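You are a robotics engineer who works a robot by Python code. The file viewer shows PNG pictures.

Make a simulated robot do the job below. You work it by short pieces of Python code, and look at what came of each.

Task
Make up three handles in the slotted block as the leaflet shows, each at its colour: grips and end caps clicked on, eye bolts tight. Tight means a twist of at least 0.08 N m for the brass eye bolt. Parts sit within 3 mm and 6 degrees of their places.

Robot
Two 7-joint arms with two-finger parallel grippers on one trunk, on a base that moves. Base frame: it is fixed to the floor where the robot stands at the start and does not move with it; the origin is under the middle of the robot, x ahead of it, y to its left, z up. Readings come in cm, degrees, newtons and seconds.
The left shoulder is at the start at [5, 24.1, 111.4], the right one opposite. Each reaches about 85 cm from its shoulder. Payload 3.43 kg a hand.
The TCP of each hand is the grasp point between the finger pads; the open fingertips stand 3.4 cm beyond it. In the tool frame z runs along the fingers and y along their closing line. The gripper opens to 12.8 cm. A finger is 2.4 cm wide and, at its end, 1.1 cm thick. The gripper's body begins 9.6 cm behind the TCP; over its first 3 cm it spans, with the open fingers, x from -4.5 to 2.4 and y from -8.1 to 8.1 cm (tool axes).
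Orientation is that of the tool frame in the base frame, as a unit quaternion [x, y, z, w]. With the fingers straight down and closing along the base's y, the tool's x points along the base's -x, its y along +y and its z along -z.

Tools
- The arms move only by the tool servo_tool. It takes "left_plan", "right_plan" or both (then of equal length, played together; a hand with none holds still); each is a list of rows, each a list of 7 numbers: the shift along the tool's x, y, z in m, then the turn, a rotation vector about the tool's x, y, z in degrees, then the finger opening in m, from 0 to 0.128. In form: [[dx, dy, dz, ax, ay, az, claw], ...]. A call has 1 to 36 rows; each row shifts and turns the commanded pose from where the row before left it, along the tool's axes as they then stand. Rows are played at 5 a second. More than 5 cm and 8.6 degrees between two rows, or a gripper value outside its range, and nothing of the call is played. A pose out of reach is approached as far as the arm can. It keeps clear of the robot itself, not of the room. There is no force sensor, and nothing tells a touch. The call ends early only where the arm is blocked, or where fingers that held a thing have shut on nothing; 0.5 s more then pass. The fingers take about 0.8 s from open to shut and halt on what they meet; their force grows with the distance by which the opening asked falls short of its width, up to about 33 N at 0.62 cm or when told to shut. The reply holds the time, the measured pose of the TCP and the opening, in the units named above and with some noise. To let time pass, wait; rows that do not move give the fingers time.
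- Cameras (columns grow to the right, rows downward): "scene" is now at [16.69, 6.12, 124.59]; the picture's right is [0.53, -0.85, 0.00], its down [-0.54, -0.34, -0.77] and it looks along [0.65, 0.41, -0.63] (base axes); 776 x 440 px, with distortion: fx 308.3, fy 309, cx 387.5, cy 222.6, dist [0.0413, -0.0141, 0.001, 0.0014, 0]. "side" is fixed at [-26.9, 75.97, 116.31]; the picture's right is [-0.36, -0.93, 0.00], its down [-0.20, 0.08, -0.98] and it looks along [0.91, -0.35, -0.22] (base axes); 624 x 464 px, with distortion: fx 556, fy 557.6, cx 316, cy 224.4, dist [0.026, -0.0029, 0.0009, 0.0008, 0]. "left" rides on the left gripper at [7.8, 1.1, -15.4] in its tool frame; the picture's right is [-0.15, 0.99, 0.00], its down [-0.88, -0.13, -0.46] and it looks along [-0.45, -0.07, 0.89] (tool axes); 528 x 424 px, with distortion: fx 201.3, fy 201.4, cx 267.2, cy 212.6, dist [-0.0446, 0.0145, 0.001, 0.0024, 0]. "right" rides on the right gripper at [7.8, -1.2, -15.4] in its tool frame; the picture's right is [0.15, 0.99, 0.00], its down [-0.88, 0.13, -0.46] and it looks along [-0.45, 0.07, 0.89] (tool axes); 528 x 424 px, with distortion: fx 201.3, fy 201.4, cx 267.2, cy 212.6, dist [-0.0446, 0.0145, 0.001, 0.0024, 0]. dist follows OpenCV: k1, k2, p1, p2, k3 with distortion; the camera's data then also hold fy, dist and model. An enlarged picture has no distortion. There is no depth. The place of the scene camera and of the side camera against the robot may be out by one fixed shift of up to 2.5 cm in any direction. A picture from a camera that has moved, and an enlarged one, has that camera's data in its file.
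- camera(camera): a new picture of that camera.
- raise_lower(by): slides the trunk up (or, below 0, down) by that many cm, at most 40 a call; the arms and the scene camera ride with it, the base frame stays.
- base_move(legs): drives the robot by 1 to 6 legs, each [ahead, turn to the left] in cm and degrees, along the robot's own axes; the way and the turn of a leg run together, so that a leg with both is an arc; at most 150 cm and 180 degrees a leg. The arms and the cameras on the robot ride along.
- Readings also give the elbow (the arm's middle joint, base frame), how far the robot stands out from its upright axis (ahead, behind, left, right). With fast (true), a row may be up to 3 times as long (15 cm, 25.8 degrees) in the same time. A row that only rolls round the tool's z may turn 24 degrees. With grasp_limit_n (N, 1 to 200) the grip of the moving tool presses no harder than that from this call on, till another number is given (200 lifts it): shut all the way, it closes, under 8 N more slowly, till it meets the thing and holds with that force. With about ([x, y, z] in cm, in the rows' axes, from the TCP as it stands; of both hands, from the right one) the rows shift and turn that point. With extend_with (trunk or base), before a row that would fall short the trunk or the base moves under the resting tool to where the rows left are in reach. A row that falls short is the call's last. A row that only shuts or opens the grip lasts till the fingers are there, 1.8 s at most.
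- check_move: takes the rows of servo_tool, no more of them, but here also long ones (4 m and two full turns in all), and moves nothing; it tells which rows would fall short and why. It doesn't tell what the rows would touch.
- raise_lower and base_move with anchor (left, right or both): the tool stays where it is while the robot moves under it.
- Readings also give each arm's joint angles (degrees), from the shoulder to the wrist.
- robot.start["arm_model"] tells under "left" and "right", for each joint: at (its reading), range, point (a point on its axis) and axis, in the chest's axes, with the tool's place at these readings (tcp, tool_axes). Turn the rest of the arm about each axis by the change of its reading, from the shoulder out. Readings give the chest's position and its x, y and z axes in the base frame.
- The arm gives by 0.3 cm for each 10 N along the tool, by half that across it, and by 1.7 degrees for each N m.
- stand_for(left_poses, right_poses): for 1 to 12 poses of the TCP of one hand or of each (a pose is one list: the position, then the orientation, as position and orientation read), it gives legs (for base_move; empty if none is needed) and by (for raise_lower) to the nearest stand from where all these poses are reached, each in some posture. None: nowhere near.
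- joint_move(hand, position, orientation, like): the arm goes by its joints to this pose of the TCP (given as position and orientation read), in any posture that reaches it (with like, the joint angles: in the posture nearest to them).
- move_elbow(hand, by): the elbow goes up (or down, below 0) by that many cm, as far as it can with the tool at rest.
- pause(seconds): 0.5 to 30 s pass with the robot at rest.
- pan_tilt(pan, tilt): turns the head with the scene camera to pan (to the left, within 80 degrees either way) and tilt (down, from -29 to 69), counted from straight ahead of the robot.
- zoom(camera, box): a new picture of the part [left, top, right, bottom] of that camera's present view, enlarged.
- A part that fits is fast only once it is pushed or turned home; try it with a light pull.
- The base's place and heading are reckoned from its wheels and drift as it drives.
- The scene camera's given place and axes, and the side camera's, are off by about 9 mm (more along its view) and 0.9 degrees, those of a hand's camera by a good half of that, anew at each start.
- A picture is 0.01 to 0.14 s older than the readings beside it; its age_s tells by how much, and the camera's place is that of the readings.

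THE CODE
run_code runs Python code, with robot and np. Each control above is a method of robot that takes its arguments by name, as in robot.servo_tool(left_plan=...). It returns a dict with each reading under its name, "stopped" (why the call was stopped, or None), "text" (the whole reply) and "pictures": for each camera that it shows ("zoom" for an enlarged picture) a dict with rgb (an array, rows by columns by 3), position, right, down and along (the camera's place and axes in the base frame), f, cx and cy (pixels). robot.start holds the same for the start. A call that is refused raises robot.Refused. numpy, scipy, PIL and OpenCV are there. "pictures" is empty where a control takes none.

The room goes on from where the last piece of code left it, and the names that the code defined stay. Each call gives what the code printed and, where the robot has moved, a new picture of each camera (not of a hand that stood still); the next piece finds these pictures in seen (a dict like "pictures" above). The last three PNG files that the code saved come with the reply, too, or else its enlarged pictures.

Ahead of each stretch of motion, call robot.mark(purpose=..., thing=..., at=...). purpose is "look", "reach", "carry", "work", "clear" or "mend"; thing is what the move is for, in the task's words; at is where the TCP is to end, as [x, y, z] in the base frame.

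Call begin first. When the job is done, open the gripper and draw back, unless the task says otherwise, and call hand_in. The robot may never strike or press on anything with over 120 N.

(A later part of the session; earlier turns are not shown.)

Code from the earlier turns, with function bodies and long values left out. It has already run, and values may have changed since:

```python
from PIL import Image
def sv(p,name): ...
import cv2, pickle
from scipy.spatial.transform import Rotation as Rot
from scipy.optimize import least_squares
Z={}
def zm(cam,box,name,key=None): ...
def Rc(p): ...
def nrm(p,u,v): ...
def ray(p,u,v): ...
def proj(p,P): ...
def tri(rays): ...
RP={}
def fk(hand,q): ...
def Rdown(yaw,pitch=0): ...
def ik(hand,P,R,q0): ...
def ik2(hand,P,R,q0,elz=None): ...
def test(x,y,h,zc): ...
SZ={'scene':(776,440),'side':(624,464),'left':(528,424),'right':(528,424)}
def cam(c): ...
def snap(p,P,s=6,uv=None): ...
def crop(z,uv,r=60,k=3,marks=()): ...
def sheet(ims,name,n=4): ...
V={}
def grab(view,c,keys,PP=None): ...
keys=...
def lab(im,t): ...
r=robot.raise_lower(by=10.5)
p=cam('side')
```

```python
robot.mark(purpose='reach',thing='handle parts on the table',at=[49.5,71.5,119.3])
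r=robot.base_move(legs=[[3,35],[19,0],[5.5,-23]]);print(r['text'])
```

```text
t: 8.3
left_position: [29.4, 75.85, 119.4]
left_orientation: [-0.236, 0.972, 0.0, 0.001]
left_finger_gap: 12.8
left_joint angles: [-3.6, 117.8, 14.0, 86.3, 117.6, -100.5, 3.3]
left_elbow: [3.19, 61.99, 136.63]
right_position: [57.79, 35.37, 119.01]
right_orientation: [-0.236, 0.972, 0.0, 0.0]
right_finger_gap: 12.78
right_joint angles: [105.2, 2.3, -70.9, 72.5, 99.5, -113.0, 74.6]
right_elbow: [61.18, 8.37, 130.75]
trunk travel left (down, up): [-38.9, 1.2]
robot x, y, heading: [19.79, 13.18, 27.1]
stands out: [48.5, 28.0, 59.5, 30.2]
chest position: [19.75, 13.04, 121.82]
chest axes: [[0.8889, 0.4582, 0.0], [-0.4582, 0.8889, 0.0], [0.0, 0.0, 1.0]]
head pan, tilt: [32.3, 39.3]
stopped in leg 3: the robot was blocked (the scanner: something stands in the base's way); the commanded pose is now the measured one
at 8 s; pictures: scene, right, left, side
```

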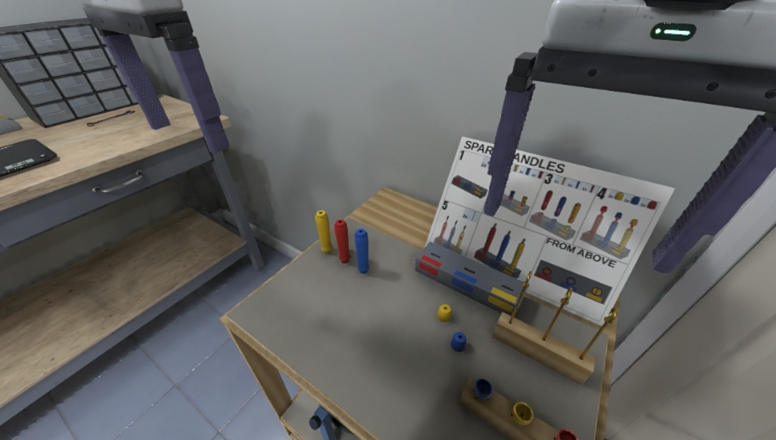

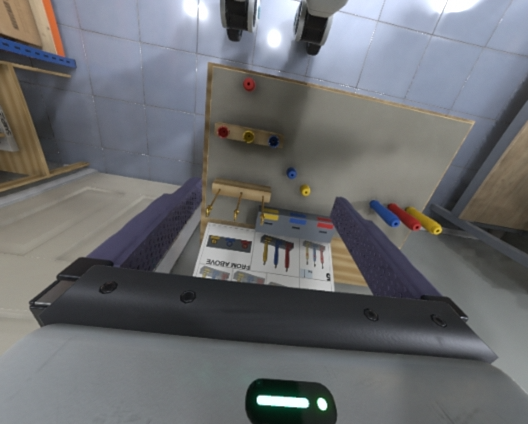

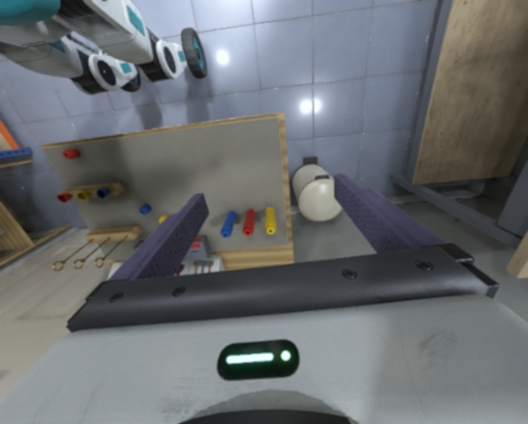

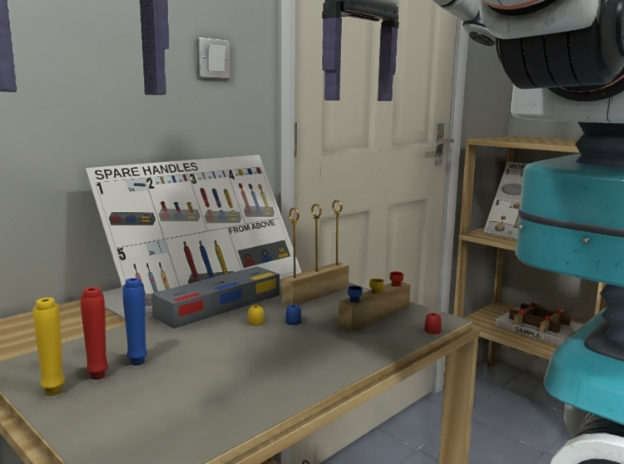

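```python
for c in ['scene','left','right']: grab(c+'2',c,keys)
print(cam('side')['position'])
test(19.8,13.1,0,121.9)
robot.mark(purpose='reach',thing='handle parts on the table',at=[57,64.5,119.3])
r=robot.base_move(legs=[[0,-27]]);print(r['text'])
sv(V['right2']['slotB'],'a.png');sv(V['right2']['sY'],'b.png');sv(V['scene2']['slotB'],'c.png')
```

```text
[-26.91  75.96 116.31]
robot u -28.566867099929325 knee u -3.255867099929325 sh u,v -13.842567099929324 32.32055320221373
sR 86 [ 63.  34. -80. 105.  67. -90.  94.] 0.0 [ 29.  40. -12.]
slotR 86 [ 69.  67. -83.  73.  86. -76.  32.] 0.0 [18. 52. -5.]
slotY 86 [ 71.  47. -81.  70.  79. -81.  48.] 0.0 [27. 45. -7.]
gY 90 [ 76.  95. -95.  68.  98. -73.  -4.] 0.0 [ 4. 55.  0.]
capR 82 [ 47.  37. -80. 124.  53. -94. 107.] 0.0 [ 24.  41. -17.]
e3 97 [ 82.  31. -79.  77.  82. -95.  70.] 0.0 [32. 38. -4.]
e3 119 [ 120.   24. -105.   62.  115. -101.   62.] 0.0 [30. 35. 14.]
slotY 119 [ 125.   39. -116.   60.  114. -102.   42.] 0.0 [26. 42. 14.]
slotR 119 [ 140.   56. -133.   64.  113. -102.   25.] 0.0 [18. 49. 14.]
slotR 102 [ 86.  70. -77.  78.  87. -98.  33.] 0.0 [18. 53. -1.]
t: 10.2
left_position: [57.4, 64.26, 119.4]
left_orientation: [0.002, 1.0, 0.0, 0.0]
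left_finger_gap: 12.8
left_joint angles: [-3.6, 117.8, 14.0, 86.3, 117.5, -100.5, 3.3]
left_elbow: [28.01, 64.22, 136.39]
right_position: [63.78, 15.28, 119.02]
right_orientation: [0.004, 1.0, 0.0, 0.0]
right_finger_gap: 12.78
right_joint angles: [105.2, 2.3, -70.8, 72.4, 99.4, -113.0, 74.6]
right_elbow: [54.47, -10.58, 130.79]
trunk travel left (down, up): [-38.9, 1.2]
robot x, y, heading: [19.5, 12.77, -0.3]
stands out: [48.5, 28.0, 59.6, 30.1]
chest position: [19.74, 13.07, 121.82]
chest axes: [[1.0, -0.0067, 0.0001], [0.0067, 1.0, -0.0004], [-0.0001, 0.0004, 1.0]]
head pan, tilt: [32.3, 39.3]
at 10 s; pictures: scene, right, left, side, a.png, b.png, c.png
```

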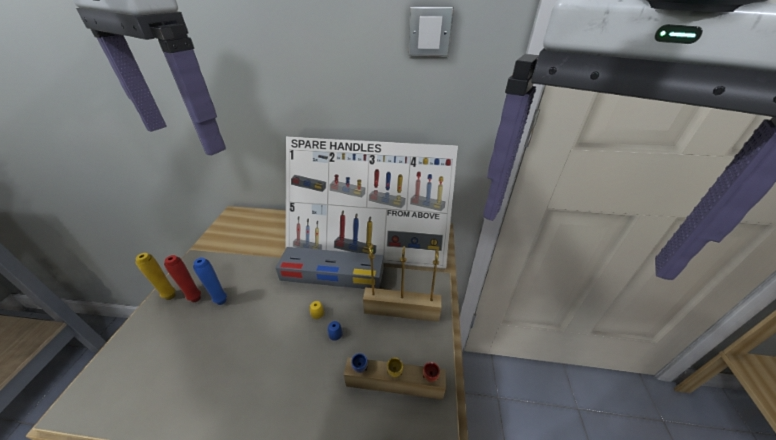

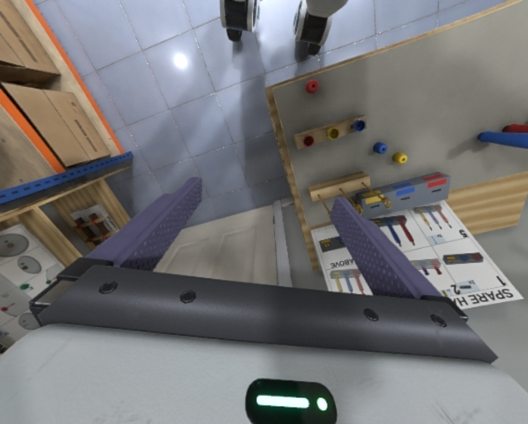

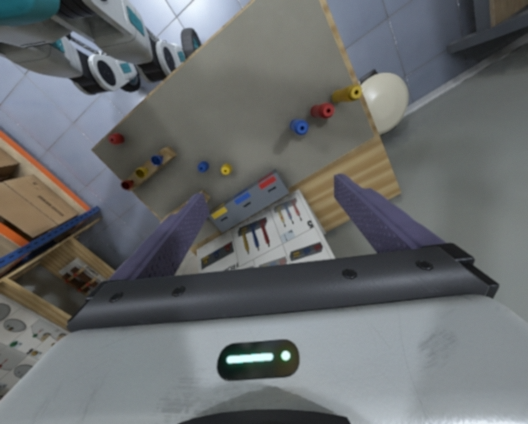

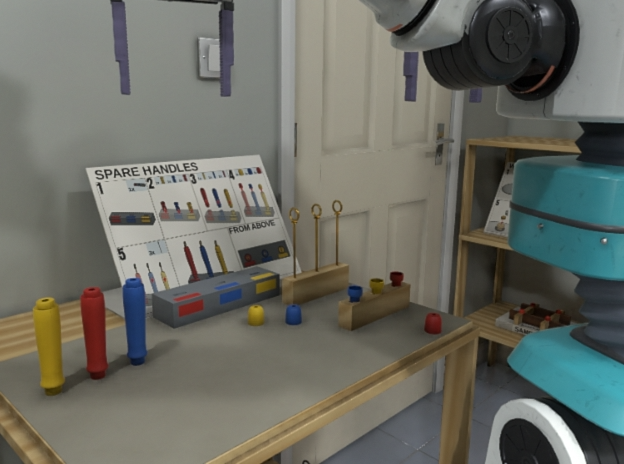

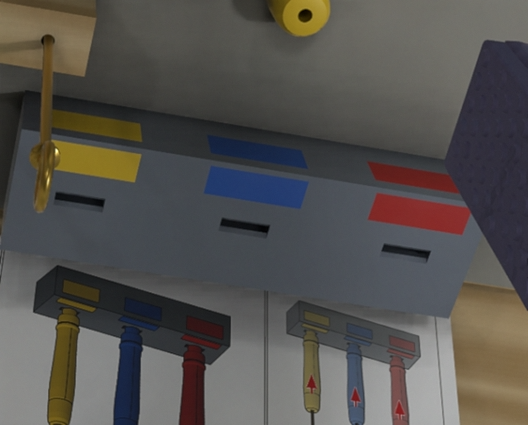

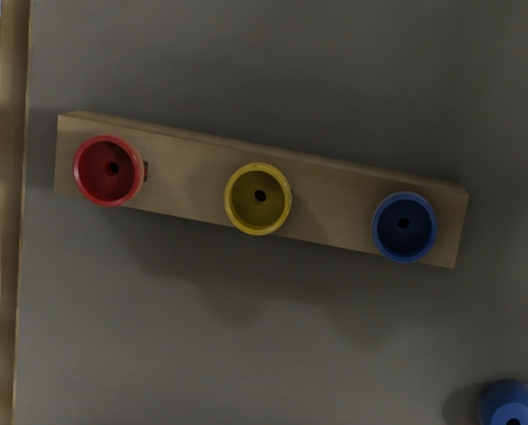

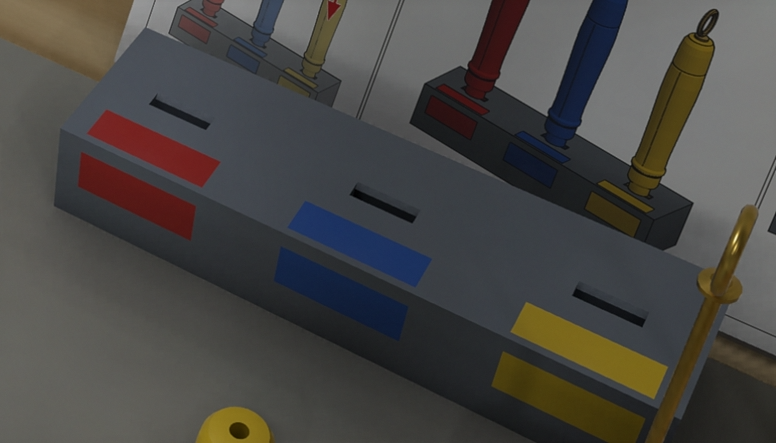

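```python
for c in ['scene','left','right']: grab(c+'3',c,keys)
from scipy import ndimage as ndi
def cmask(rgb,col):
    h=cv2.cvtColor(cv2.GaussianBlur(rgb,(0,0),0.8),cv2.COLOR_RGB2HSV).astype(int);H,S,Vv=h[...,0],h[...,1],h[...,2]
    if col=='R': return ((H<8)|(H>170))&(S>120)&(Vv>20)
    if col=='B': return (H>102)&(H<118)&(S>130)&(Vv>20)
    if col=='Y': return (H>19)&(H<32)&(S>165)&(Vv>25)
def projN(p,P):
    c=(np.atleast_2d(P)-p['position'])@Rc(p);return np.c_[p['cx']+p['f']*c[:,0]/c[:,2],p['cy']+p['f']*c[:,1]/c[:,2]]
def circ(P,r,n=60):
    a=np.linspace(0,2*np.pi,n,endpoint=False);N=np.c_[np.cos(a),np.sin(a),0*a];return P+r*N,np.c_[-np.sin(a),np.cos(a),0*a],N
def curve2d(z,C):
    P,T,N=C;a=projN(z,P);t=projN(z,P+.01*T)-a;t/=np.linalg.norm(t,axis=1)[:,None];n=np.c_[t[:,1],-t[:,0]]
    s=np.sign(((projN(z,P+.01*N)-a)*n).sum(1));return a,n*s[:,None]
def samp(I,uv): return ndi.map_coordinates(I,[uv[...,1],uv[...,0]],order=1,mode='nearest')
def match(z,I,curves,search=40,mask=None,centre=None):
    # curves: list of (C,sign); sign +1: brighter outside, 0: either
    Is=cv2.GaussianBlur(I.astype(np.float32),(0,0),1.0);gy,gx=np.gradient(Is)
    A=[];Nn=[];Sg=[]
    for C,s in curves:
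        a,n=curve2d(z,C);A.append(a);Nn.append(n);Sg.append(np.full(len(a),s))
    A=np.vstack(A);Nn=np.vstack(Nn);Sg=np.concatenate(Sg)
    def score(sh):
        uv=A[None]+sh[:,None];g=samp(gx,uv)*Nn[:,0]+samp(gy,uv)*Nn[:,1]
        g=np.where(Sg==0,np.abs(g),g*Sg);sc=(np.sign(g)*np.sqrt(np.abs(g))).mean(1)
        if mask is not None: sc=sc*(samp(mask.astype(np.float32),A.mean(0)+sh)>0.5)
        return sc
    g=np.arange(-search,search+1,1.);sh=np.stack(np.meshgrid(g,g),-1).reshape(-1,2);b=sh[score(sh).argmax()]
    g=np.arange(-1,1.01,.1);sh=b+np.stack(np.meshgrid(g,g),-1).reshape(-1,2);s=score(sh);return sh[s.argmax()],s.max()
def val(z): return np.log(z['rgb'].max(2).astype(np.float32)+10)
def fhole(z,P,col,r=0.28,search=45):
    m_=ndi.binary_fill_holes(ndi.binary_closing(cmask(z['rgb'],col),iterations=2));m_=ndi.binary_erosion(m_,iterations=4)
    sh,s=match(z,z['rgb'].max(2)/100.,[(circ(P,r,40),1)],search,m_);return proj(z,P)+sh,s
def frim(z,P,col,search=45):
    m_=ndi.binary_fill_holes(ndi.binary_closing(cmask(z['rgb'],col),iterations=2))
    ch=z['rgb'].max(2).astype(np.float32)-z['rgb'].min(2)*0.7
    sh,s=match(z,ch/100.,[(circ(P,RIM[0]),1),(circ(P,RIM[1]),-1)],search,m_);return proj(z,P)+sh,s
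RIM=[1.1,1.3]
OBS={}
for v in V:
    for k,z in V[v].items():
        if k[:3]=='cap' or k in('gY','gR','gB'): OBS[v,k]=(z,)+fhole(z,RP[k],k[-1],0.28 if k[0]=='c' else 0.36)
        if k in('sB','sY','sR'): OBS[v,k]=(z,)+frim(z,RP[k],k[-1])
def show(sel,name,n=10):
    sheet([lab(crop(OBS[o][0],OBS[o][1],r=55,k=1,marks=[OBS[o][1]]),o[0][:2]+o[0][-1]+o[1]+' %.2f'%OBS[o][2]) for o in sel],name,n)
show([o for o in OBS if o[1][0]=='c'],'a.png');show([o for o in OBS if o[1][0]=='g'],'b.png');show([o for o in OBS if o[1][0]=='s'],'c.png')
```

```text
at 10 s; pictures: a.png, b.png, c.png
```

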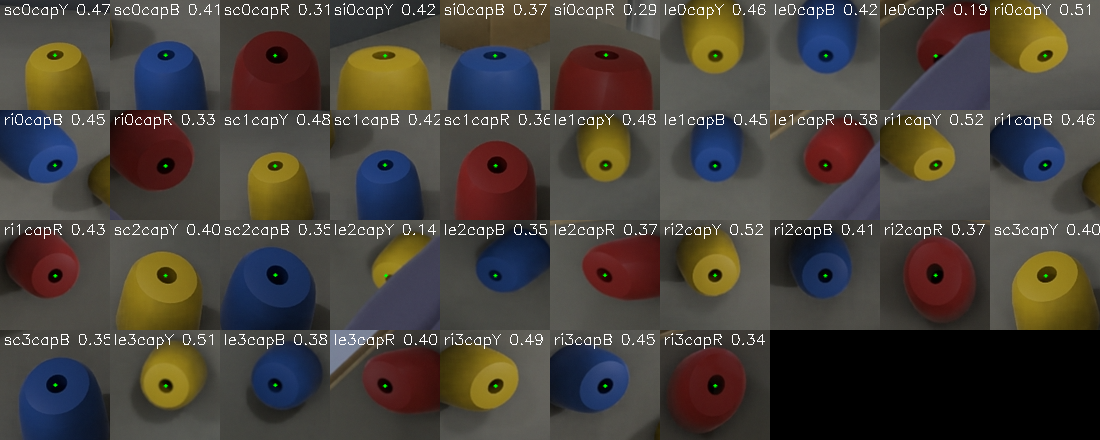

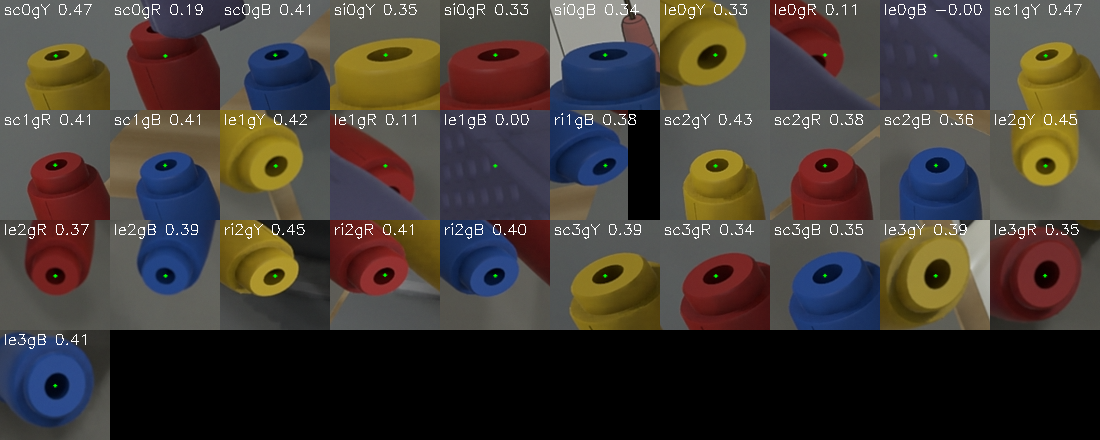

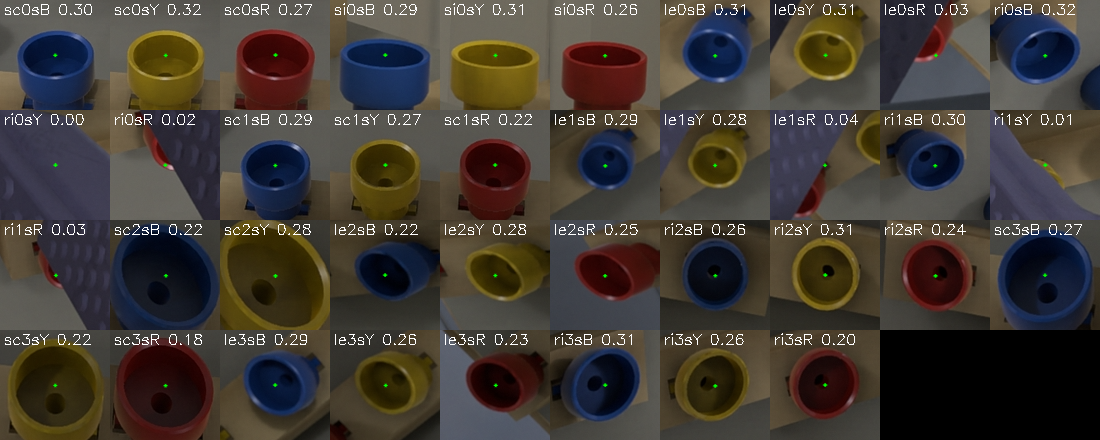

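```python
for o in list(OBS):
    if OBS[o][2]<(0.16 if o[1][0]=='s' else 0.25): del OBS[o]
def quads(z,col):
    m_=cmask(z['rgb'],col).astype(np.uint8);out=[];H,W=m_.shape
    for c in cv2.findContours(m_,cv2.RETR_EXTERNAL,cv2.CHAIN_APPROX_NONE)[0]:
        A=cv2.contourArea(c);c=c[:,0].astype(np.float32)
        if A<400 or c.min()<2 or c[:,0].max()>W-3 or c[:,1].max()>H-3: continue
        q=cv2.approxPolyDP(c,3.5,True)[:,0]
        if len(q)!=4: continue
        L=[]
        for i in range(4):
            a,b=q[i],q[(i+1)%4];t=(b-a)/np.linalg.norm(b-a);s=(c-a)@t/np.linalg.norm(b-a);dd=np.abs((c-a)@[t[1],-t[0]])
            p_=c[(s>.15)&(s<.85)&(dd<3.5)];vx,vy,x,y=cv2.fitLine(p_,cv2.DIST_L2,0,.01,.01).ravel();L.append(np.cross([x,y,1],[x+vx,y+vy,1]))
        q=np.array([np.cross(L[i-1],L[i]) for i in range(4)]);q=q/q[:,2:]
        ce=np.cross(np.cross(q[0],q[2]),np.cross(q[1],q[3]));out.append((ce[:2]/ce[2],q[:,:2]))
    return out
nU=np.array([.906,.423,0]);nV=np.array([-.423,.906,0]);nZ=np.array([0,0,1.])
PT={k:RP[k].copy() for k in set(o[1] for o in OBS)}
MT={c:np.zeros(6) for c in SZ};ST={'0':np.zeros(3),'2':np.zeros(3)};VN={}
def stand(v): return {'0':'0','1':'0','2':'2'}.get(v.lstrip('abcdefghijklmnopqrstuvwxyz')) if not v.startswith('side') else None
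def cpose(z,v=None,MT_=None,ST_=None,VN_=None):
    MT_=MT_ or MT;ST_=ST_ or ST;VN_=VN if VN_ is None else VN_
    if '_R' not in z: z['_R']=Rc(z)
    R=z['_R'];p=z['position'];m_=MT_[z['cam']]+VN_.get(v,0)
    p=p+R@m_[:3];R=R@cv2.Rodrigues(np.radians(m_[3:]))[0]
    s=stand(v) if v else None
    if s:
        a=ST_[s];Q=cv2.Rodrigues(np.array([0,0,np.radians(a[2])]))[0];c0=np.array([20,13,0.]);p=Q@(p-c0)+c0+[a[0],a[1],0];R=Q@R
    return p,R
def cor(z,v=None):
    p,R=cpose(z,v);o={k:w for k,w in z.items() if k!='_R'};o.update(position=p,right=R[:,0],down=R[:,1],along=R[:,2]);return o
def BA(vp=0.04,vr=0.03):
    global PT,MT,ST,VN
    pk=sorted(set(o[1] for o in OBS));vs=sorted(set(o[0] for o in OBS));ck=list(MT);sk=list(ST)
    x0=np.concatenate([PT[k] for k in pk]+[MT[c] for c in ck]+[ST[s] for s in sk]+[VN.get(v,np.zeros(6)) for v in vs])
    G={v:[o for o in OBS if o[0]==v] for v in vs}
    D={v:(OBS[g[0]][0],[pk.index(o[1]) for o in g],np.array([nrm(OBS[o][0],*OBS[o][1])[:2] for o in g]),np.array([OBS[o][0]['f'] for o in g])[:,None]) for v,g in G.items()}
    def un(x):
        i=3*len(pk);P=x[:i].reshape(-1,3);M=dict(zip(ck,x[i:i+24].reshape(-1,6)));i+=24;S=dict(zip(sk,x[i:i+6].reshape(-1,3)));i+=6
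        return P,M,S,dict(zip(vs,x[i:].reshape(-1,6)))
    def f(x,det=False):
        P,M,S,N=un(x);r=[];dt={}
        for v,(z,ix,n,ff) in D.items():
            p,R=cpose(z,v,M,S,N);c=(P[ix]-p)@R;e=(c[:,:2]/c[:,2:]-n)*ff;r.append(e.ravel()/0.6)
            if det: dt.update(zip(G[v],e))
        if det: return dt
        for c in ck: r.append(M[c]/([1.5]*3+[.9]*3 if c[0]=='s' else [.4]*3+[.5]*3))
        for s in sk: r.append(S[s]/[.5,.5,.5])
        for v in vs: r.append(N[v]/([vp]*3+[vr]*3))
        for g in ['cap','g','s','lt','lf']:
            zz=np.array([P[pk.index(g+c)][2] for c in 'RBY' if g+c in pk])
            if len(zz): r.append((zz-zz.mean())/0.02)
        return np.concatenate(r)
    s=least_squares(f,x0,loss='soft_l1',f_scale=2.5,x_scale='jac');P,MT,ST,VN=un(s.x);PT.update(zip(pk,P))
    dt=f(s.x,True);e=np.array(list(dt.values()));print('rms px',np.sqrt((e**2).mean()),'worst',[(k,v.round(1)) for k,v in sorted(dt.items(),key=lambda a:-np.abs(a[1]).max())[:4]])
    return dt
BA()
for c in 'RBY':
    rs={}
    for v in ['scene0','scene3','side0']:
        z=V[v]['slot'+c];q=sorted(quads(z,c),key=lambda a:np.linalg.norm(a[0]-proj(z,RP['slot'+c])))[:2];q=sorted(q,key=lambda a:a[0][1])
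        if len(q)==2:
            for n,a in zip(['lt','lf'],q): rs.setdefault(n,[]).append(ray(cor(z,v),*a[0]))
    for n in rs:
        if len(rs[n])>1: PT[n+c],e=tri(rs[n]);print(n+c,PT[n+c],e)
for n in ['lt','lf']: PT[n+'Y']=2*PT[n+'B']-PT[n+'R']
def addlabels(v,tol=8):
    for c in 'RBY':
        if 'slot'+c not in V[v]: continue
        z=V[v]['slot'+c]
        for ce,q in quads(z,c):
            for n in ['lt','lf']:
                if np.linalg.norm(ce-proj(cor(z,v),PT[n+c]))<tol: OBS[v,n+c]=(z,ce,1,q)
for v in V: addlabels(v,4)
BA();print(MT,ST);print(VN)
for k in sorted(PT):print(k,PT[k])
zm('left',[140,180,228,250],'a.png','fL1');zm('left',[320,165,408,235],'b.png','fL2');zm('scene',[120,95,250,169],'c.png','fS');
```

```text
rms px 0.35498344423481965 worst [(('scene2', 'capB'), array([1.1, 0.4])), (('side0', 'capY'), array([-1.1,  0. ])), (('left3', 'capR'), array([ 1. , -0.4])), (('scene0', 'capR'), array([ 0.9, -0.9]))]
ltR [66.671 62.599 82.372] [0.01, 0.0, 0.01]
lfR [65.64  62.132 80.664] [0.0, 0.01, 0.01]
ltB [70.195 54.922 82.367] [0.01, 0.01, 0.0]
lfB [69.167 54.452 80.656] [0.01, 0.01, 0.01]
ltY [85.983 43.846 78.177] [0.07, 0.07]
lfY [72.392 46.899 80.822] [0.07, 0.07]
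rms px 0.3338905908557074 worst [(('scene2', 'capB'), array([1.3, 0.5])), (('side0', 'capY'), array([-1.2, -0.2])), (('left3', 'capR'), array([ 1.1, -0.3])), (('left3', 'lfB'), array([-1. ,  0.5]))]
{'scene': array([ 0.629, -0.111, -0.273, -0.244,  0.227,  0.183]), 'side': array([ 1.237, -0.194,  0.897, -0.233, -0.204, -0.955]), 'left': array([-0.072,  0.179, -0.273,  0.631,  0.01 , -0.195]), 'right': array([ 0.212, -0.183,  0.271,  0.102, -0.081,  0.189])} {'0': array([-0.093,  0.352,  0.019]), '2': array([ 0.017,  0.036, -0.465])}
{'left0': array([-0.053, -0.037,  0.092,  0.02 , -0.037,  0.007]), 'left1': array([ 0.03 , -0.044, -0.017,  0.033,  0.023, -0.005]), 'left2': array([ 0.021,  0.146, -0.008, -0.061,  0.005, -0.032]), 'left3': array([-0.003, -0.006, -0.052,  0.   ,  0.006,  0.029]), 'right0': array([ 0.019, -0.016, -0.059, -0.007,  0.053,  0.001]), 'right1': array([-0.005, -0.01 ,  0.046,  0.009, -0.054,  0.019]), 'right2': array([-0.   ,  0.062,  0.068, -0.021, -0.016, -0.014]), 'right3': array([-0.012, -0.03 , -0.049,  0.019,  0.016, -0.004]), 'scene0': array([ 0.029, -0.043, -0.005,  0.016, -0.003, -0.002]), 'scene1': array([ 0.009, -0.033,  0.032,  0.007,  0.004, -0.005]), 'scene2': array([-0.074,  0.272, -0.271, -0.049, -0.015,  0.035]), 'scene3': array([ 0.024, -0.025,  0.094,  0.018,  0.015, -0.026]), 'side0': array([ 0.001, -0.   ,  0.001, -0.   , -0.   , -0.001])}
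capB [60.348 45.307 80.876]
capR [49.236 24.018 80.89 ]
capY [62.068 51.626 80.876]
gB [53.43  71.842 90.632]
gR [50.952 77.251 90.629]
gY [48.455 82.688 90.617]
lfB [69.161 54.475 80.638]
lfR [65.634 62.152 80.646]
lfY [72.684 46.78  80.647]
ltB [70.191 54.933 82.352]
ltR [66.66  62.621 82.354]
ltY [73.721 47.241 82.351]
sB [55.882 35.702 84.594]
sR [60.884 24.838 84.588]
sY [58.381 30.277 84.598]
at 10 s; pictures: a.png, b.png, c.png
```

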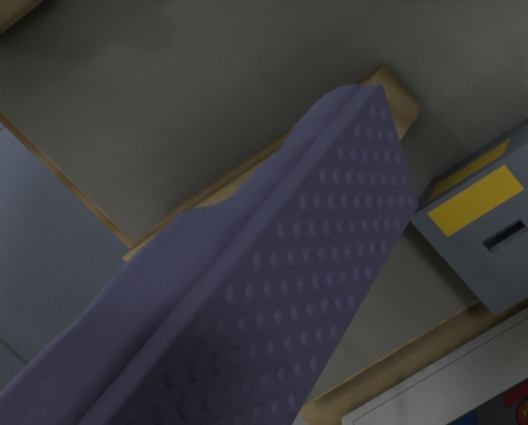

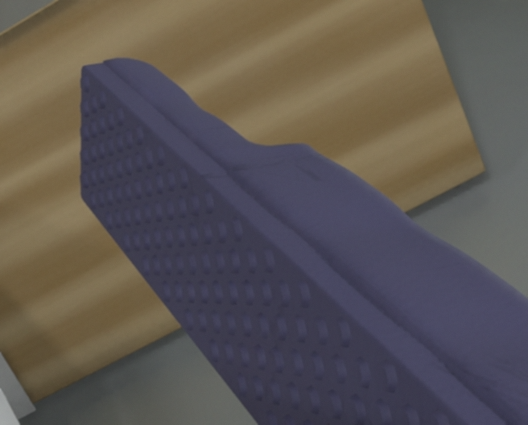

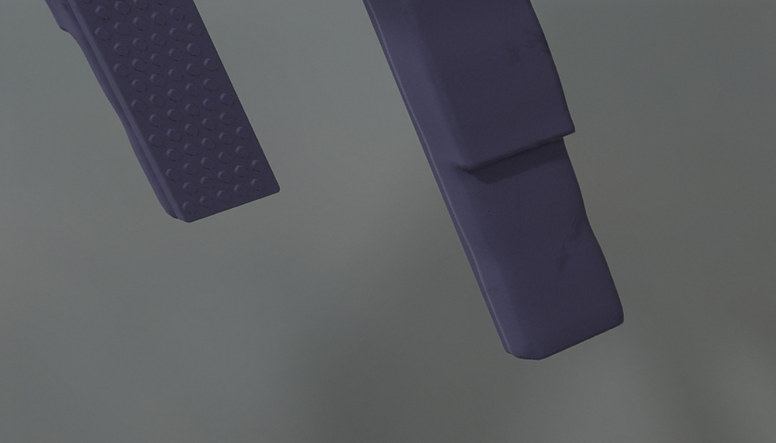

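```python
for o in [o for o in OBS if o[0]=='scene2']: del OBS[o]
BA();print(MT,ST);print(VN)
for k in sorted(PT):print(k,PT[k])
last=r
T=np.array(r['left_position']);RT=Rot.from_quat(r['left_orientation']).as_matrix();print(T,r['left_orientation'])
p,Rr,_=fk('left',r['left_joint angles']);Cx=np.array(r['chest axes']).T;print('fk',Cx@p+r['chest position'],Rot.from_matrix(Cx@Rr).as_quat())
pl=V['left3']['full'];print('cam in tool',RT.T@(pl['position']-T),RT.T@Rc(pl))
for a,ua,ub in [('fL2',(83,66),(188,222)),('fL2',(82,195),(281,191)),('fL1',(383,84),(507,352))]:
    P,e=tri([ray(cor(Z[a],'left3'),*ua),ray(cor(Z['fS'],'scene3'),*ub)]);print(RT.T@(P-T),e)
def onplane(z,uv,P0,n=nZ):
    o,d=ray(z,*uv);return o+d*((np.array(P0)-o)@n)/(d@n)
for a,ua in [('fL2',(83,66)),('fL2',(82,195)),('fL1',(383,84)),('fL1',(419,205))]:
    print(RT.T@(onplane(cor(Z[a],'left3'),ua,T-[0,0,3.4])-T))
for a,b in [('ltR','ltY'),('sB','sR'),('gY','gB')]:
    d=PT[a]-PT[b];print(a,np.linalg.norm(d),np.degrees(np.arctan2(-d[0],d[1])))
zm('side',[100,40,250,130],'a.png','fD')
sv(V['scene3']['slotB'],'b.png');sv(V['scene3']['sY'],'c.png')
```

```text
rms px 0.3020168594541282 worst [(('side0', 'capY'), array([-1.1, -0.2])), (('left3', 'capR'), array([ 1.1, -0.2])), (('left3', 'lfB'), array([-1. ,  0.4])), (('left3', 'lfR'), array([-0.7,  0.4]))]
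{'scene': array([ 0.851, -0.083, -0.109, -0.218,  0.085,  0.22 ]), 'side': array([ 1.302, -0.218,  0.819, -0.274, -0.244, -0.959]), 'left': array([-0.051,  0.197, -0.277,  0.678, -0.004, -0.189]), 'right': array([ 0.152, -0.206,  0.273,  0.13 , -0.057,  0.2  ])} {'0': array([-0.102,  0.33 ,  0.031]), '2': array([ 0.191,  0.134, -0.442])}
{'left0': array([-0.045, -0.027,  0.101,  0.016, -0.032,  0.007]), 'left1': array([ 0.038, -0.027, -0.015,  0.022,  0.029, -0.01 ]), 'left2': array([ 0.001,  0.048, -0.034, -0.027, -0.015, -0.014]), 'left3': array([ 0.004,  0.012, -0.028, -0.009,  0.018,  0.016]), 'right0': array([ 0.016,  0.008, -0.042, -0.015,  0.045, -0.001]), 'right1': array([-0.006,  0.016,  0.064, -0.005, -0.061,  0.023]), 'right2': array([ 0.006, -0.029,  0.007,  0.022, -0.007, -0.009]), 'right3': array([-0.014,  0.002, -0.02 , -0.001,  0.017, -0.011]), 'scene0': array([ 0.004, -0.014, -0.025,  0.006, -0.011, -0.003]), 'scene1': array([ 0.001, -0.002, -0.001, -0.006, -0.   ,  0.002]), 'scene3': array([-0.005,  0.016,  0.026,  0.   ,  0.011,  0.001]), 'side0': array([ 0.001, -0.   ,  0.001, -0.   , -0.   , -0.001])}
capB [60.375 45.3   80.803]
capR [49.255 23.987 80.825]
capY [62.093 51.628 80.804]
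gB [53.451 71.867 90.579]
gR [50.969 77.283 90.58 ]
gY [48.466 82.727 90.573]
lfB [69.188 54.492 80.561]
lfR [65.657 62.177 80.573]
lfY [72.753 46.78  80.563]
ltB [70.217 54.951 82.278]
ltR [66.685 62.645 82.282]
ltY [73.767 47.249 82.276]
sB [55.907 35.683 84.523]
sR [60.913 24.818 84.518]
sY [58.406 30.256 84.526]
[ 57.4   64.26 119.4 ] [0.002, 1.0, 0.0, 0.0]
fk [ 57.338  64.265 119.314] [0.003 1.    0.    0.   ]
cam in tool [  7.784   1.079 -15.34 ] [[-0.147 -0.88  -0.452]
 [ 0.989 -0.13  -0.068]
 [ 0.001 -0.457  0.889]]
[1.421 6.574 3.236] [0.08, 0.08]
[-0.894  6.577  3.27 ] [0.08, 0.08]
[ 1.463 -6.441  3.213] [0.04, 0.04]
[1.445 6.637 3.4  ]
[-0.871  6.627  3.4  ]
[ 1.445 -6.498  3.4  ]
[-0.937 -6.519  3.4  ]
ltR 16.94709711978841 24.701875543736662
sB 11.96206835158214 24.738419289725122
gY 11.949730511966044 24.653531387978443
at 10 s; pictures: a.png, b.png, c.png
```

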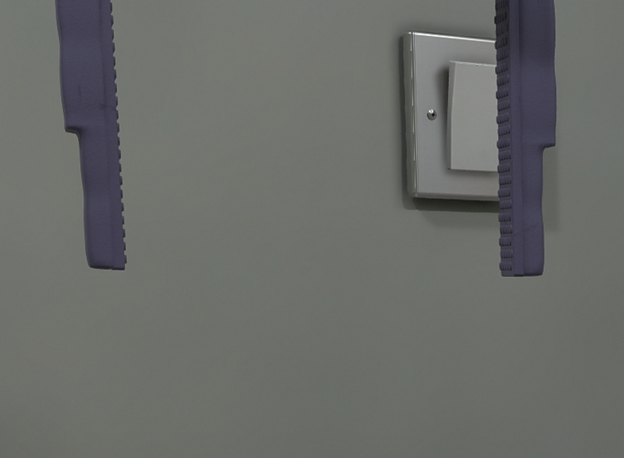

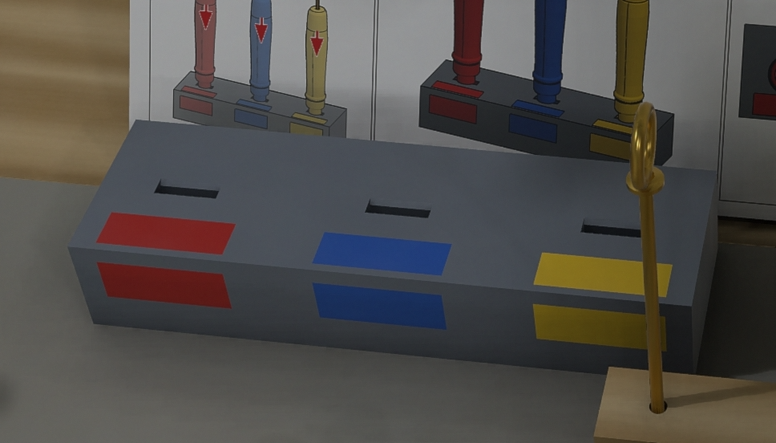

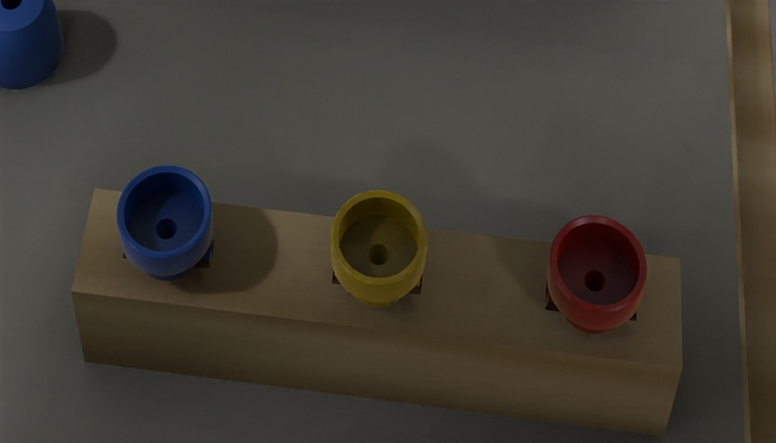

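```python
a_=np.radians(8.43);b_=np.radians(27.17)
CAMP=np.array([7.78,1.15,-15.4]);_r=np.array([-np.sin(a_),np.cos(a_),0]);_a=np.array([-np.sin(b_)*np.cos(a_),-np.sin(b_)*np.sin(a_),np.cos(b_)]);CAMR=np.c_[_r,np.cross(_a,_r),_a];print(CAMR)
def toolpose(z,n=np.zeros(6)):
    R=Rc(z);p=z['position']+R@n[:3];R=R@cv2.Rodrigues(np.radians(n[3:]))[0];RT=R@CAMR.T;return p-RT@CAMP,RT
FO=[('left3',Z['fL2'],(83,66),'left3',1,1,12.8),('left3',Z['fL2'],(82,195),'left3',-1,1,12.8),('left3',Z['fL1'],(383,84),'left3',1,-1,12.8),('left3',Z['fL1'],(419,205),'left3',-1,-1,12.8),
('scene3',Z['fS'],(188,222),'left3',1,1,12.8),('scene3',Z['fS'],(281,191),'left3',-1,1,12.8),('scene3',Z['fS'],(507,352),'left3',1,-1,12.8),('side0',Z['fD'],(123,270),'left3',1,1,12.8),('side0',Z['fD'],(514,276.5),'left3',1,-1,12.8)]
FG=np.array([1.17,0.1,3.4]);PRI=[]
def BA(vp=0.06,vr=0.04):
    global PT,MT,ST,VN,FG
    pk=sorted(set(o[1] for o in OBS));vs=sorted(set(o[0] for o in OBS));ck=list(MT);sk=list(ST)
    x0=np.concatenate([PT[k] for k in pk]+[MT[c] for c in ck]+[ST[s] for s in sk]+[VN.get(v,np.zeros(6)) for v in vs]+[FG])
    G={v:[o for o in OBS if o[0]==v] for v in vs}
    D={v:(OBS[g[0]][0],[pk.index(o[1]) for o in g],np.array([nrm(OBS[o][0],*OBS[o][1])[:2] for o in g]),np.array([OBS[o][0]['f'] for o in g])[:,None]) for v,g in G.items()}
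    def un(x):
        i=3*len(pk);P=x[:i].reshape(-1,3);M=dict(zip(ck,x[i:i+24].reshape(-1,6)));i+=24;S=dict(zip(sk,x[i:i+6].reshape(-1,3)));i+=6
        return P,M,S,dict(zip(vs,x[i:-3].reshape(-1,6))),x[-3:]
    def f(x,det=False):
        P,M,S,N,F=un(x);r=[];dt={}
        for v,(z,ix,n,ff) in D.items():
            p,R=cpose(z,v,M,S,N);c=(P[ix]-p)@R;e=(c[:,:2]/c[:,2:]-n)*ff;r.append(e.ravel()/0.5)
            if det: dt.update(zip(G[v],e))
        for v,z,uv,hv,sx,sy,gap in FO:
            T,RT=toolpose(V[hv]['full'],N[hv]);p,R=cpose(z,v,M,S,N);c=(T+RT@[sx*F[0],sy*(gap/2+F[1]),F[2]]-p)@R;e=(c[:2]-nrm(z,*uv)[:2]*c[2]);r.append(e/0.04)
            if det: print('finger cm',v,e)
        if det: return dt
        r.append((F-[1.18,.08,3.4])/[.05,.08,.05])
        for c in ck: r.append(M[c]/([1.5]*3+[.9]*3 if c[0]=='s' else [.4]*3+[.5]*3))
        for s in sk: r.append(S[s]/[.5,.5,.5])
        for v in vs: r.append(N[v]/([vp]*3+[vr]*3))
        for g in ['cap','g','s','lt','lf']:
            zz=np.array([P[pk.index(g+c)][2] for c in 'RBY' if g+c in pk])
            if len(zz): r.append((zz-zz.mean())/0.01)
        return np.concatenate(r)
    s=least_squares(f,x0,loss='soft_l1',f_scale=2.5,x_scale='jac');P,MT,ST,VN,FG=un(s.x);PT.update(zip(pk,P))
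    dt=f(s.x,True);e=np.array(list(dt.values()));print('rms px',np.sqrt((e**2).mean()),'worst',[(k,v.round(1)) for k,v in sorted(dt.items(),key=lambda a:-np.abs(a[1]).max())[:4]])
BA();print(MT,FG);print(VN['left3'])
for a,b in [('ltR','ltY'),('sB','sR'),('gY','gB')]:
    d=PT[a]-PT[b];print(a,np.linalg.norm(d),np.degrees(np.arctan2(-d[0],d[1])))
YAW=24.7;RW=Rot.from_euler('z',YAW,degrees=True).as_matrix();nU,nV=RW[:,0],RW[:,1]
W_=lambda P:RW.T@np.array(P);B_=lambda P:RW@np.array(P,float)
for k in sorted(PT):print(k,PT[k],W_(PT[k]))
def ortho(z,P,hw,hh,k=60,e1=None,e2=None):
    e1=-nV if e1 is None else e1;e2=-nU if e2 is None else e2
    xs=(np.arange(int(2*hw*k))-hw*k)/k;ys=(np.arange(int(2*hh*k))-hh*k)/k;X,Y=np.meshgrid(xs,ys)
    uv=projN(z,P+X.reshape(-1,1)*e1+Y.reshape(-1,1)*e2).reshape(*X.shape,2).astype(np.float32)
    return cv2.remap(z['rgb'],uv[...,0],uv[...,1],cv2.INTER_CUBIC)
def gain(im,g=1.7): return np.clip(im*float(g),0,255).astype(np.uint8)
sheet([gain(ortho(cor(V[v]['slot'+c],v),PT['lt'+c]+2.4*nU,2,1,80)) for v in ['scene3','right2','left3','right3','side0'] for c in 'RBY'],'a.png',3)
sheet([gain(ortho(cor(V[v]['s'+c],v),PT['s'+c]-2*nZ,2,3,50,e2=-nZ)) for v in ['scene0','side0'] for c in 'BYR'],'b.png',3)
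```

```text
[[-0.147 -0.88  -0.452]
 [ 0.989 -0.13  -0.067]
 [ 0.    -0.457  0.89 ]]
finger cm left3 [-0.042  0.02 ]
finger cm left3 [-0.034  0.05 ]
finger cm left3 [0.001 0.01 ]
finger cm left3 [ 0.01  -0.016]
finger cm scene3 [-0.049  0.021]
finger cm scene3 [-0.028 -0.011]
finger cm scene3 [0.028 0.016]
finger cm side0 [-0.041  0.009]
finger cm side0 [-0.01  -0.008]
rms px 0.28323026556483777 worst [(('left3', 'gB'), array([1. , 0.2])), (('side0', 'capY'), array([-1. , -0.2])), (('left3', 'lfB'), array([-0.9,  0.3])), (('left3', 'capR'), array([ 0.8, -0.1]))]
{'scene': array([ 1.053, -0.025,  0.202, -0.167,  0.089,  0.207]), 'side': array([ 1.205, -0.024,  1.169, -0.229, -0.229, -0.946]), 'left': array([-0.184,  0.434,  0.02 ,  0.707,  0.111, -0.181]), 'right': array([ 0.047, -0.056,  0.591,  0.093, -0.054,  0.201])} [1.168 0.099 3.395]
[-0.003  0.034 -0.047  0.011  0.039  0.05 ]
ltR 16.945162861946503 24.698970780782368
sB 11.956045915958903 24.759963098862805
gY 11.95490569398139 24.66364722404357
capB [60.689 45.255 80.618] [74.047 15.755 80.618]
capR [49.578 23.944 80.628] [55.048  1.037 80.628]
capY [62.405 51.582 80.621] [78.25  20.785 80.621]
gB [53.761 71.817 90.383] [78.852 42.782 90.383]
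gR [51.277 77.235 90.383] [78.859 48.742 90.383]
gY [48.772 82.682 90.378] [78.86  54.737 90.378]
lfB [69.497 54.446 80.387] [85.89  20.424 80.387]
lfR [65.967 62.131 80.393] [85.894 28.881 80.393]
lfY [73.051 46.74  80.39 ] [85.899 11.938 80.39 ]
ltB [70.526 54.905 82.102] [87.017 20.411 82.102]
ltR [66.995 62.598 82.104] [87.023 28.876 82.104]
ltY [74.075 47.203 82.102] [87.023 11.931 82.102]
sB [56.222 35.637 84.333] [65.97   8.883 84.333]
sR [61.229 24.78  84.328] [65.982 -3.073 84.328]
sY [58.722 30.214 84.333] [65.975  2.912 84.333]
at 10 s; pictures: a.png, b.png
```

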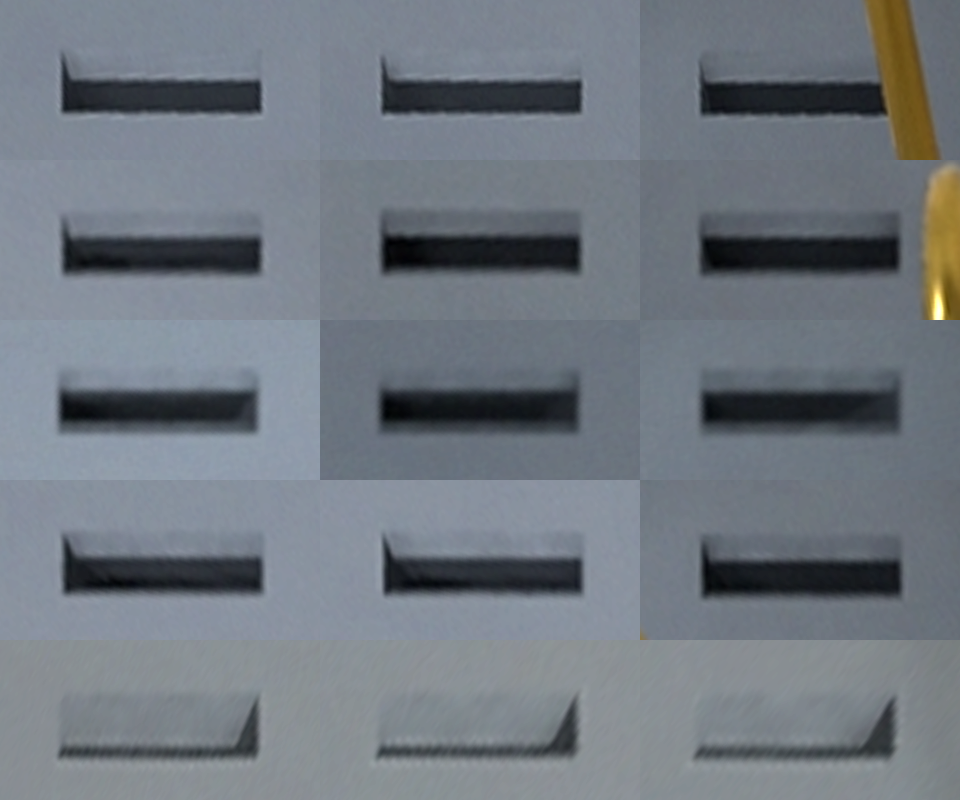

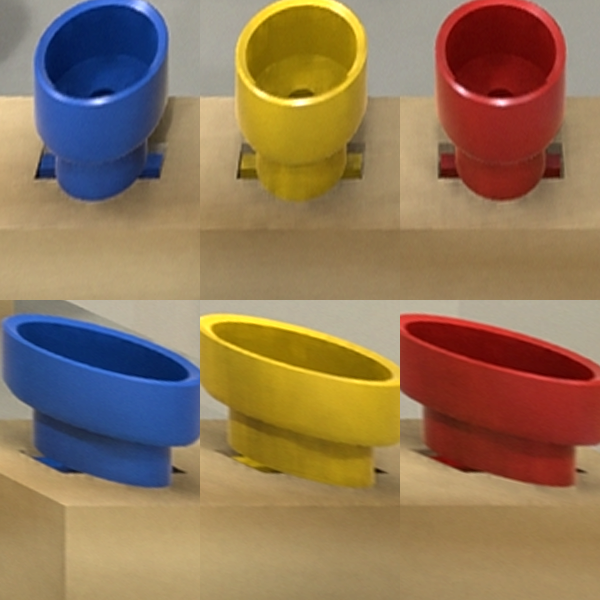

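```python
for c in 'RBY': PT['slot'+c]=PT['lt'+c]+2.37*nU-0.01*nV
def facing(z,P):
    d=P-z['position'];d[2]=0;d/=np.linalg.norm(d);return np.array([d[1],-d[0],0])
def prof(z,P,hw,z0,z1,k=60,v=None,g=1.5):
    z=cor(z,v) if v!='raw' else z;C=np.r_[P[:2],(z0+z1)/2];im=gain(ortho(z,C,hw,(z1-z0)/2,k,facing(z,C),-nZ),g).copy()
    for zz in np.arange(np.ceil(z0*2)/2,z1,0.5):
        y=int(round((z1-zz)*k));cv2.line(im,(int(hw*k)-4,y),(int(hw*k)+4,y),(0,255,0),1);cv2.line(im,(0,y),(6,y),(0,255,0),1)
        if zz%1==0: cv2.putText(im,'%d'%zz,(8,y+4),0,0.4,(0,255,0),1)
    for x in np.arange(-int(hw),hw,0.5): cv2.line(im,(int((hw+x)*k),0),(int((hw+x)*k),8 if x%1==0 else 4),(0,255,0),1)
    return im
ps=cam('side');pc=cam('scene')
zg=snap(ps,PT['gB']-6*nZ,4.5)
sheet([prof(zg,PT['gB'],2.5,77,91,60,'side0'),np.vstack([prof(V['side0']['sB'],PT['sB'],2.5,77,86,60,'side0'),prof(V['side0']['capB'],PT['capB'],2.5,77,82,60,'side0')])],'a.png')
# bolts: find the rod's centre line in two views
def rodx(z,P,z0,z1,k=80,hw=1.5):
    C=np.r_[P[:2],(z0+z1)/2];e=facing(z,C);im=ortho(z,C,hw,(z1-z0)/2,k,e,-nZ).astype(float);s=(im[...,0]-im[...,2])/(im[...,0]+im[...,2]+10);s=s.mean(0)
    i=s.argmax();b=im[...,2].mean(0);th=(s.max()+np.median(s))/2;l=i;r_=i
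    while s[l]>th:l-=1
    while s[r_]>th:r_+=1
    l+=(th-s[l])/(s[l+1]-s[l]);r_-=(th-s[r_])/(s[r_-1]-s[r_])
    return e,e@C+((l+r_)/2/k-hw),(r_-l)/k
for k in ['e1','e2','e3']:
    P=RP[k].copy();zs=cor(snap(ps,P-5*nZ,5),'side0');zc=cor(snap(pc,P-5*nZ,5),'scene3')
    for zr in [(86,87),(90.5,91.5)]:
        for it in range(3):
            a=rodx(zs,P,*zr);b=rodx(zc,P,*zr);P[:2]=np.linalg.solve([a[0][:2],b[0][:2]],[a[1],b[1]])
        print(k,zr,W_(P),a[2],b[2])
    PT[k]=P;V['side0'][k+'w']=zs
sheet([prof(V['side0'][k+'w'],PT[k],2,81,97,55,'raw') for k in ['e1','e2','e3']],'b.png')
```

```text
e1 (86, 87) [80.332  9.69  95.12 ] 0.3660005011649103 1.1349558598812028
e1 (90.5, 91.5) [81.182  9.001 95.12 ] 0.3853103469546337 0.3967977424028639
e2 (86, 87) [81.116  2.999 94.913] 0.3848484257337484 0.41157590751973494
e2 (90.5, 91.5) [81.214  3.033 94.913] 0.38904582585403097 0.36334062052782734
e3 (86, 87) [81.141 -2.97  94.868] 0.378015633145165 0.37863010804052377
e3 (90.5, 91.5) [81.21  -2.913 94.868] 0.39097048462256134 0.33292288805424664
at 10 s; pictures: a.png, b.png
```

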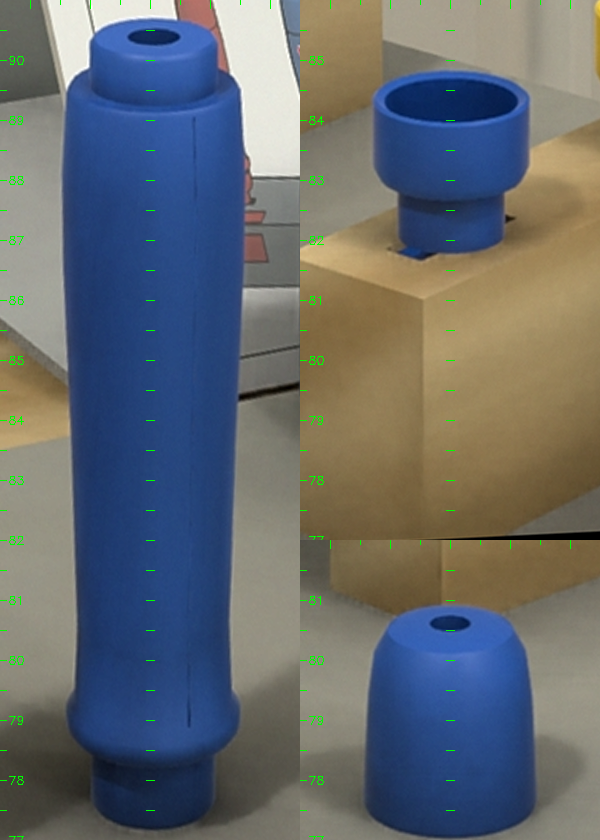

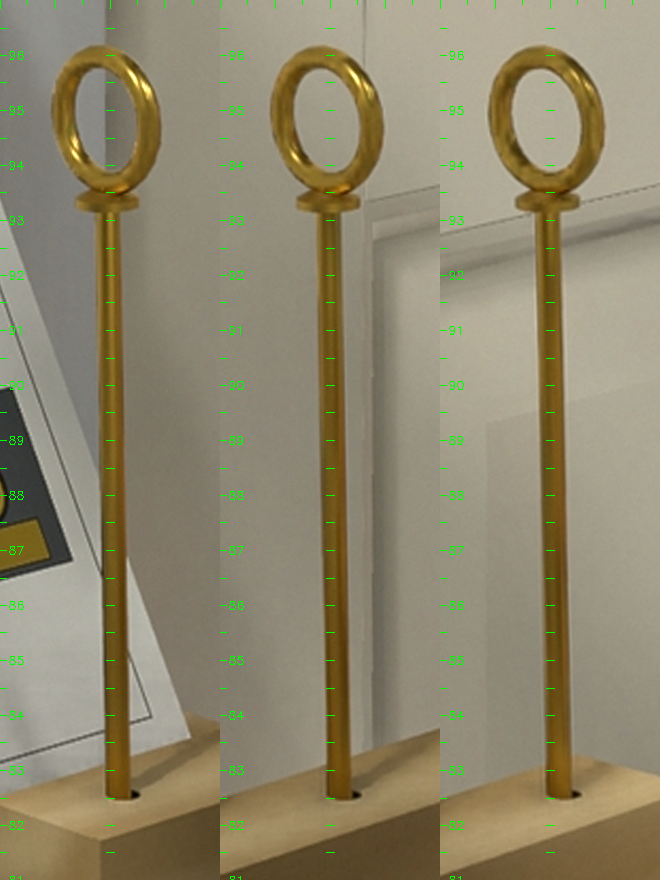

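```python
RD=Rdown(YAW);QD=Rot.from_matrix(RD).as_quat()
CH=np.array([19.74,13.07,121.82]);Cx=Rot.from_euler('z',-0.35,degrees=True).as_matrix()
for zt in [100,106]:
    Pg=np.r_[PT['sB'][:2],zt]
    qg,e=ik2('left',Cx.T@(Pg-CH),Cx.T@RD,np.array([80,45,-75,95,80,-95,70.]));print(qg,e)
    q0=np.array(last['left_joint angles'])
    for s in np.linspace(0,1,7):
        p,Rr,pp=fk('left',q0+(qg-q0)*s);print((Cx@p+CH).round(1),Rr[:,2].round(2),(pp[3]+CH).round(0))
r=robot.check_move(right_plan=[[0.008,-0.22,0.02,0,0,0,0.128]]);print(r['text'])
```

```text
[ 79.049  57.724 -73.755 125.655  89.296 -99.028  92.108] 0.0004740193076169571
[ 57.3  64.3 119.3] [ 0.  0. -1.] [ 28.  64. 137.]
[ 54.2  65.2 113.1] [-0.03 -0.08 -1.  ] [ 25.  67. 131.]
[ 53.5  62.2 106.9] [-0.07 -0.16 -0.99] [ 25.  68. 126.]
[ 54.4  56.3 102.3] [-0.1  -0.2  -0.97] [ 27.  68. 121.]
[ 55.7  48.8 100. ] [-0.11 -0.19 -0.98] [ 32.  67. 118.]
[56.5 41.5 99.5] [-0.09 -0.12 -0.99] [ 37.  65. 117.]
[ 56.2  35.6 100. ] [-0. -0. -1.] [ 43.  62. 119.]
[  95.185   57.521  -79.918  123.677  100.472 -100.4     92.419] 0.0005639843717173541
[ 57.3  64.3 119.3] [ 0.  0. -1.] [ 28.  64. 137.]
[ 54.2  64.8 114.1] [-0.   -0.11 -0.99] [ 25.  67. 131.]
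[ 53.9  61.1 108.9] [-0.02 -0.22 -0.97] [ 25.  68. 126.]
[ 55.2  54.6 105.5] [-0.05 -0.29 -0.96] [ 28.  68. 121.]
[ 56.5  47.  104.5] [-0.08 -0.28 -0.96] [ 33.  67. 119.]
[ 56.9  40.2 105. ] [-0.07 -0.18 -0.98] [ 38.  65. 120.]
[ 56.2  35.6 106. ] [-0. -0. -1.] [ 43.  62. 124.]
every row is in reach
at 10 s; pictures: scene, side
```

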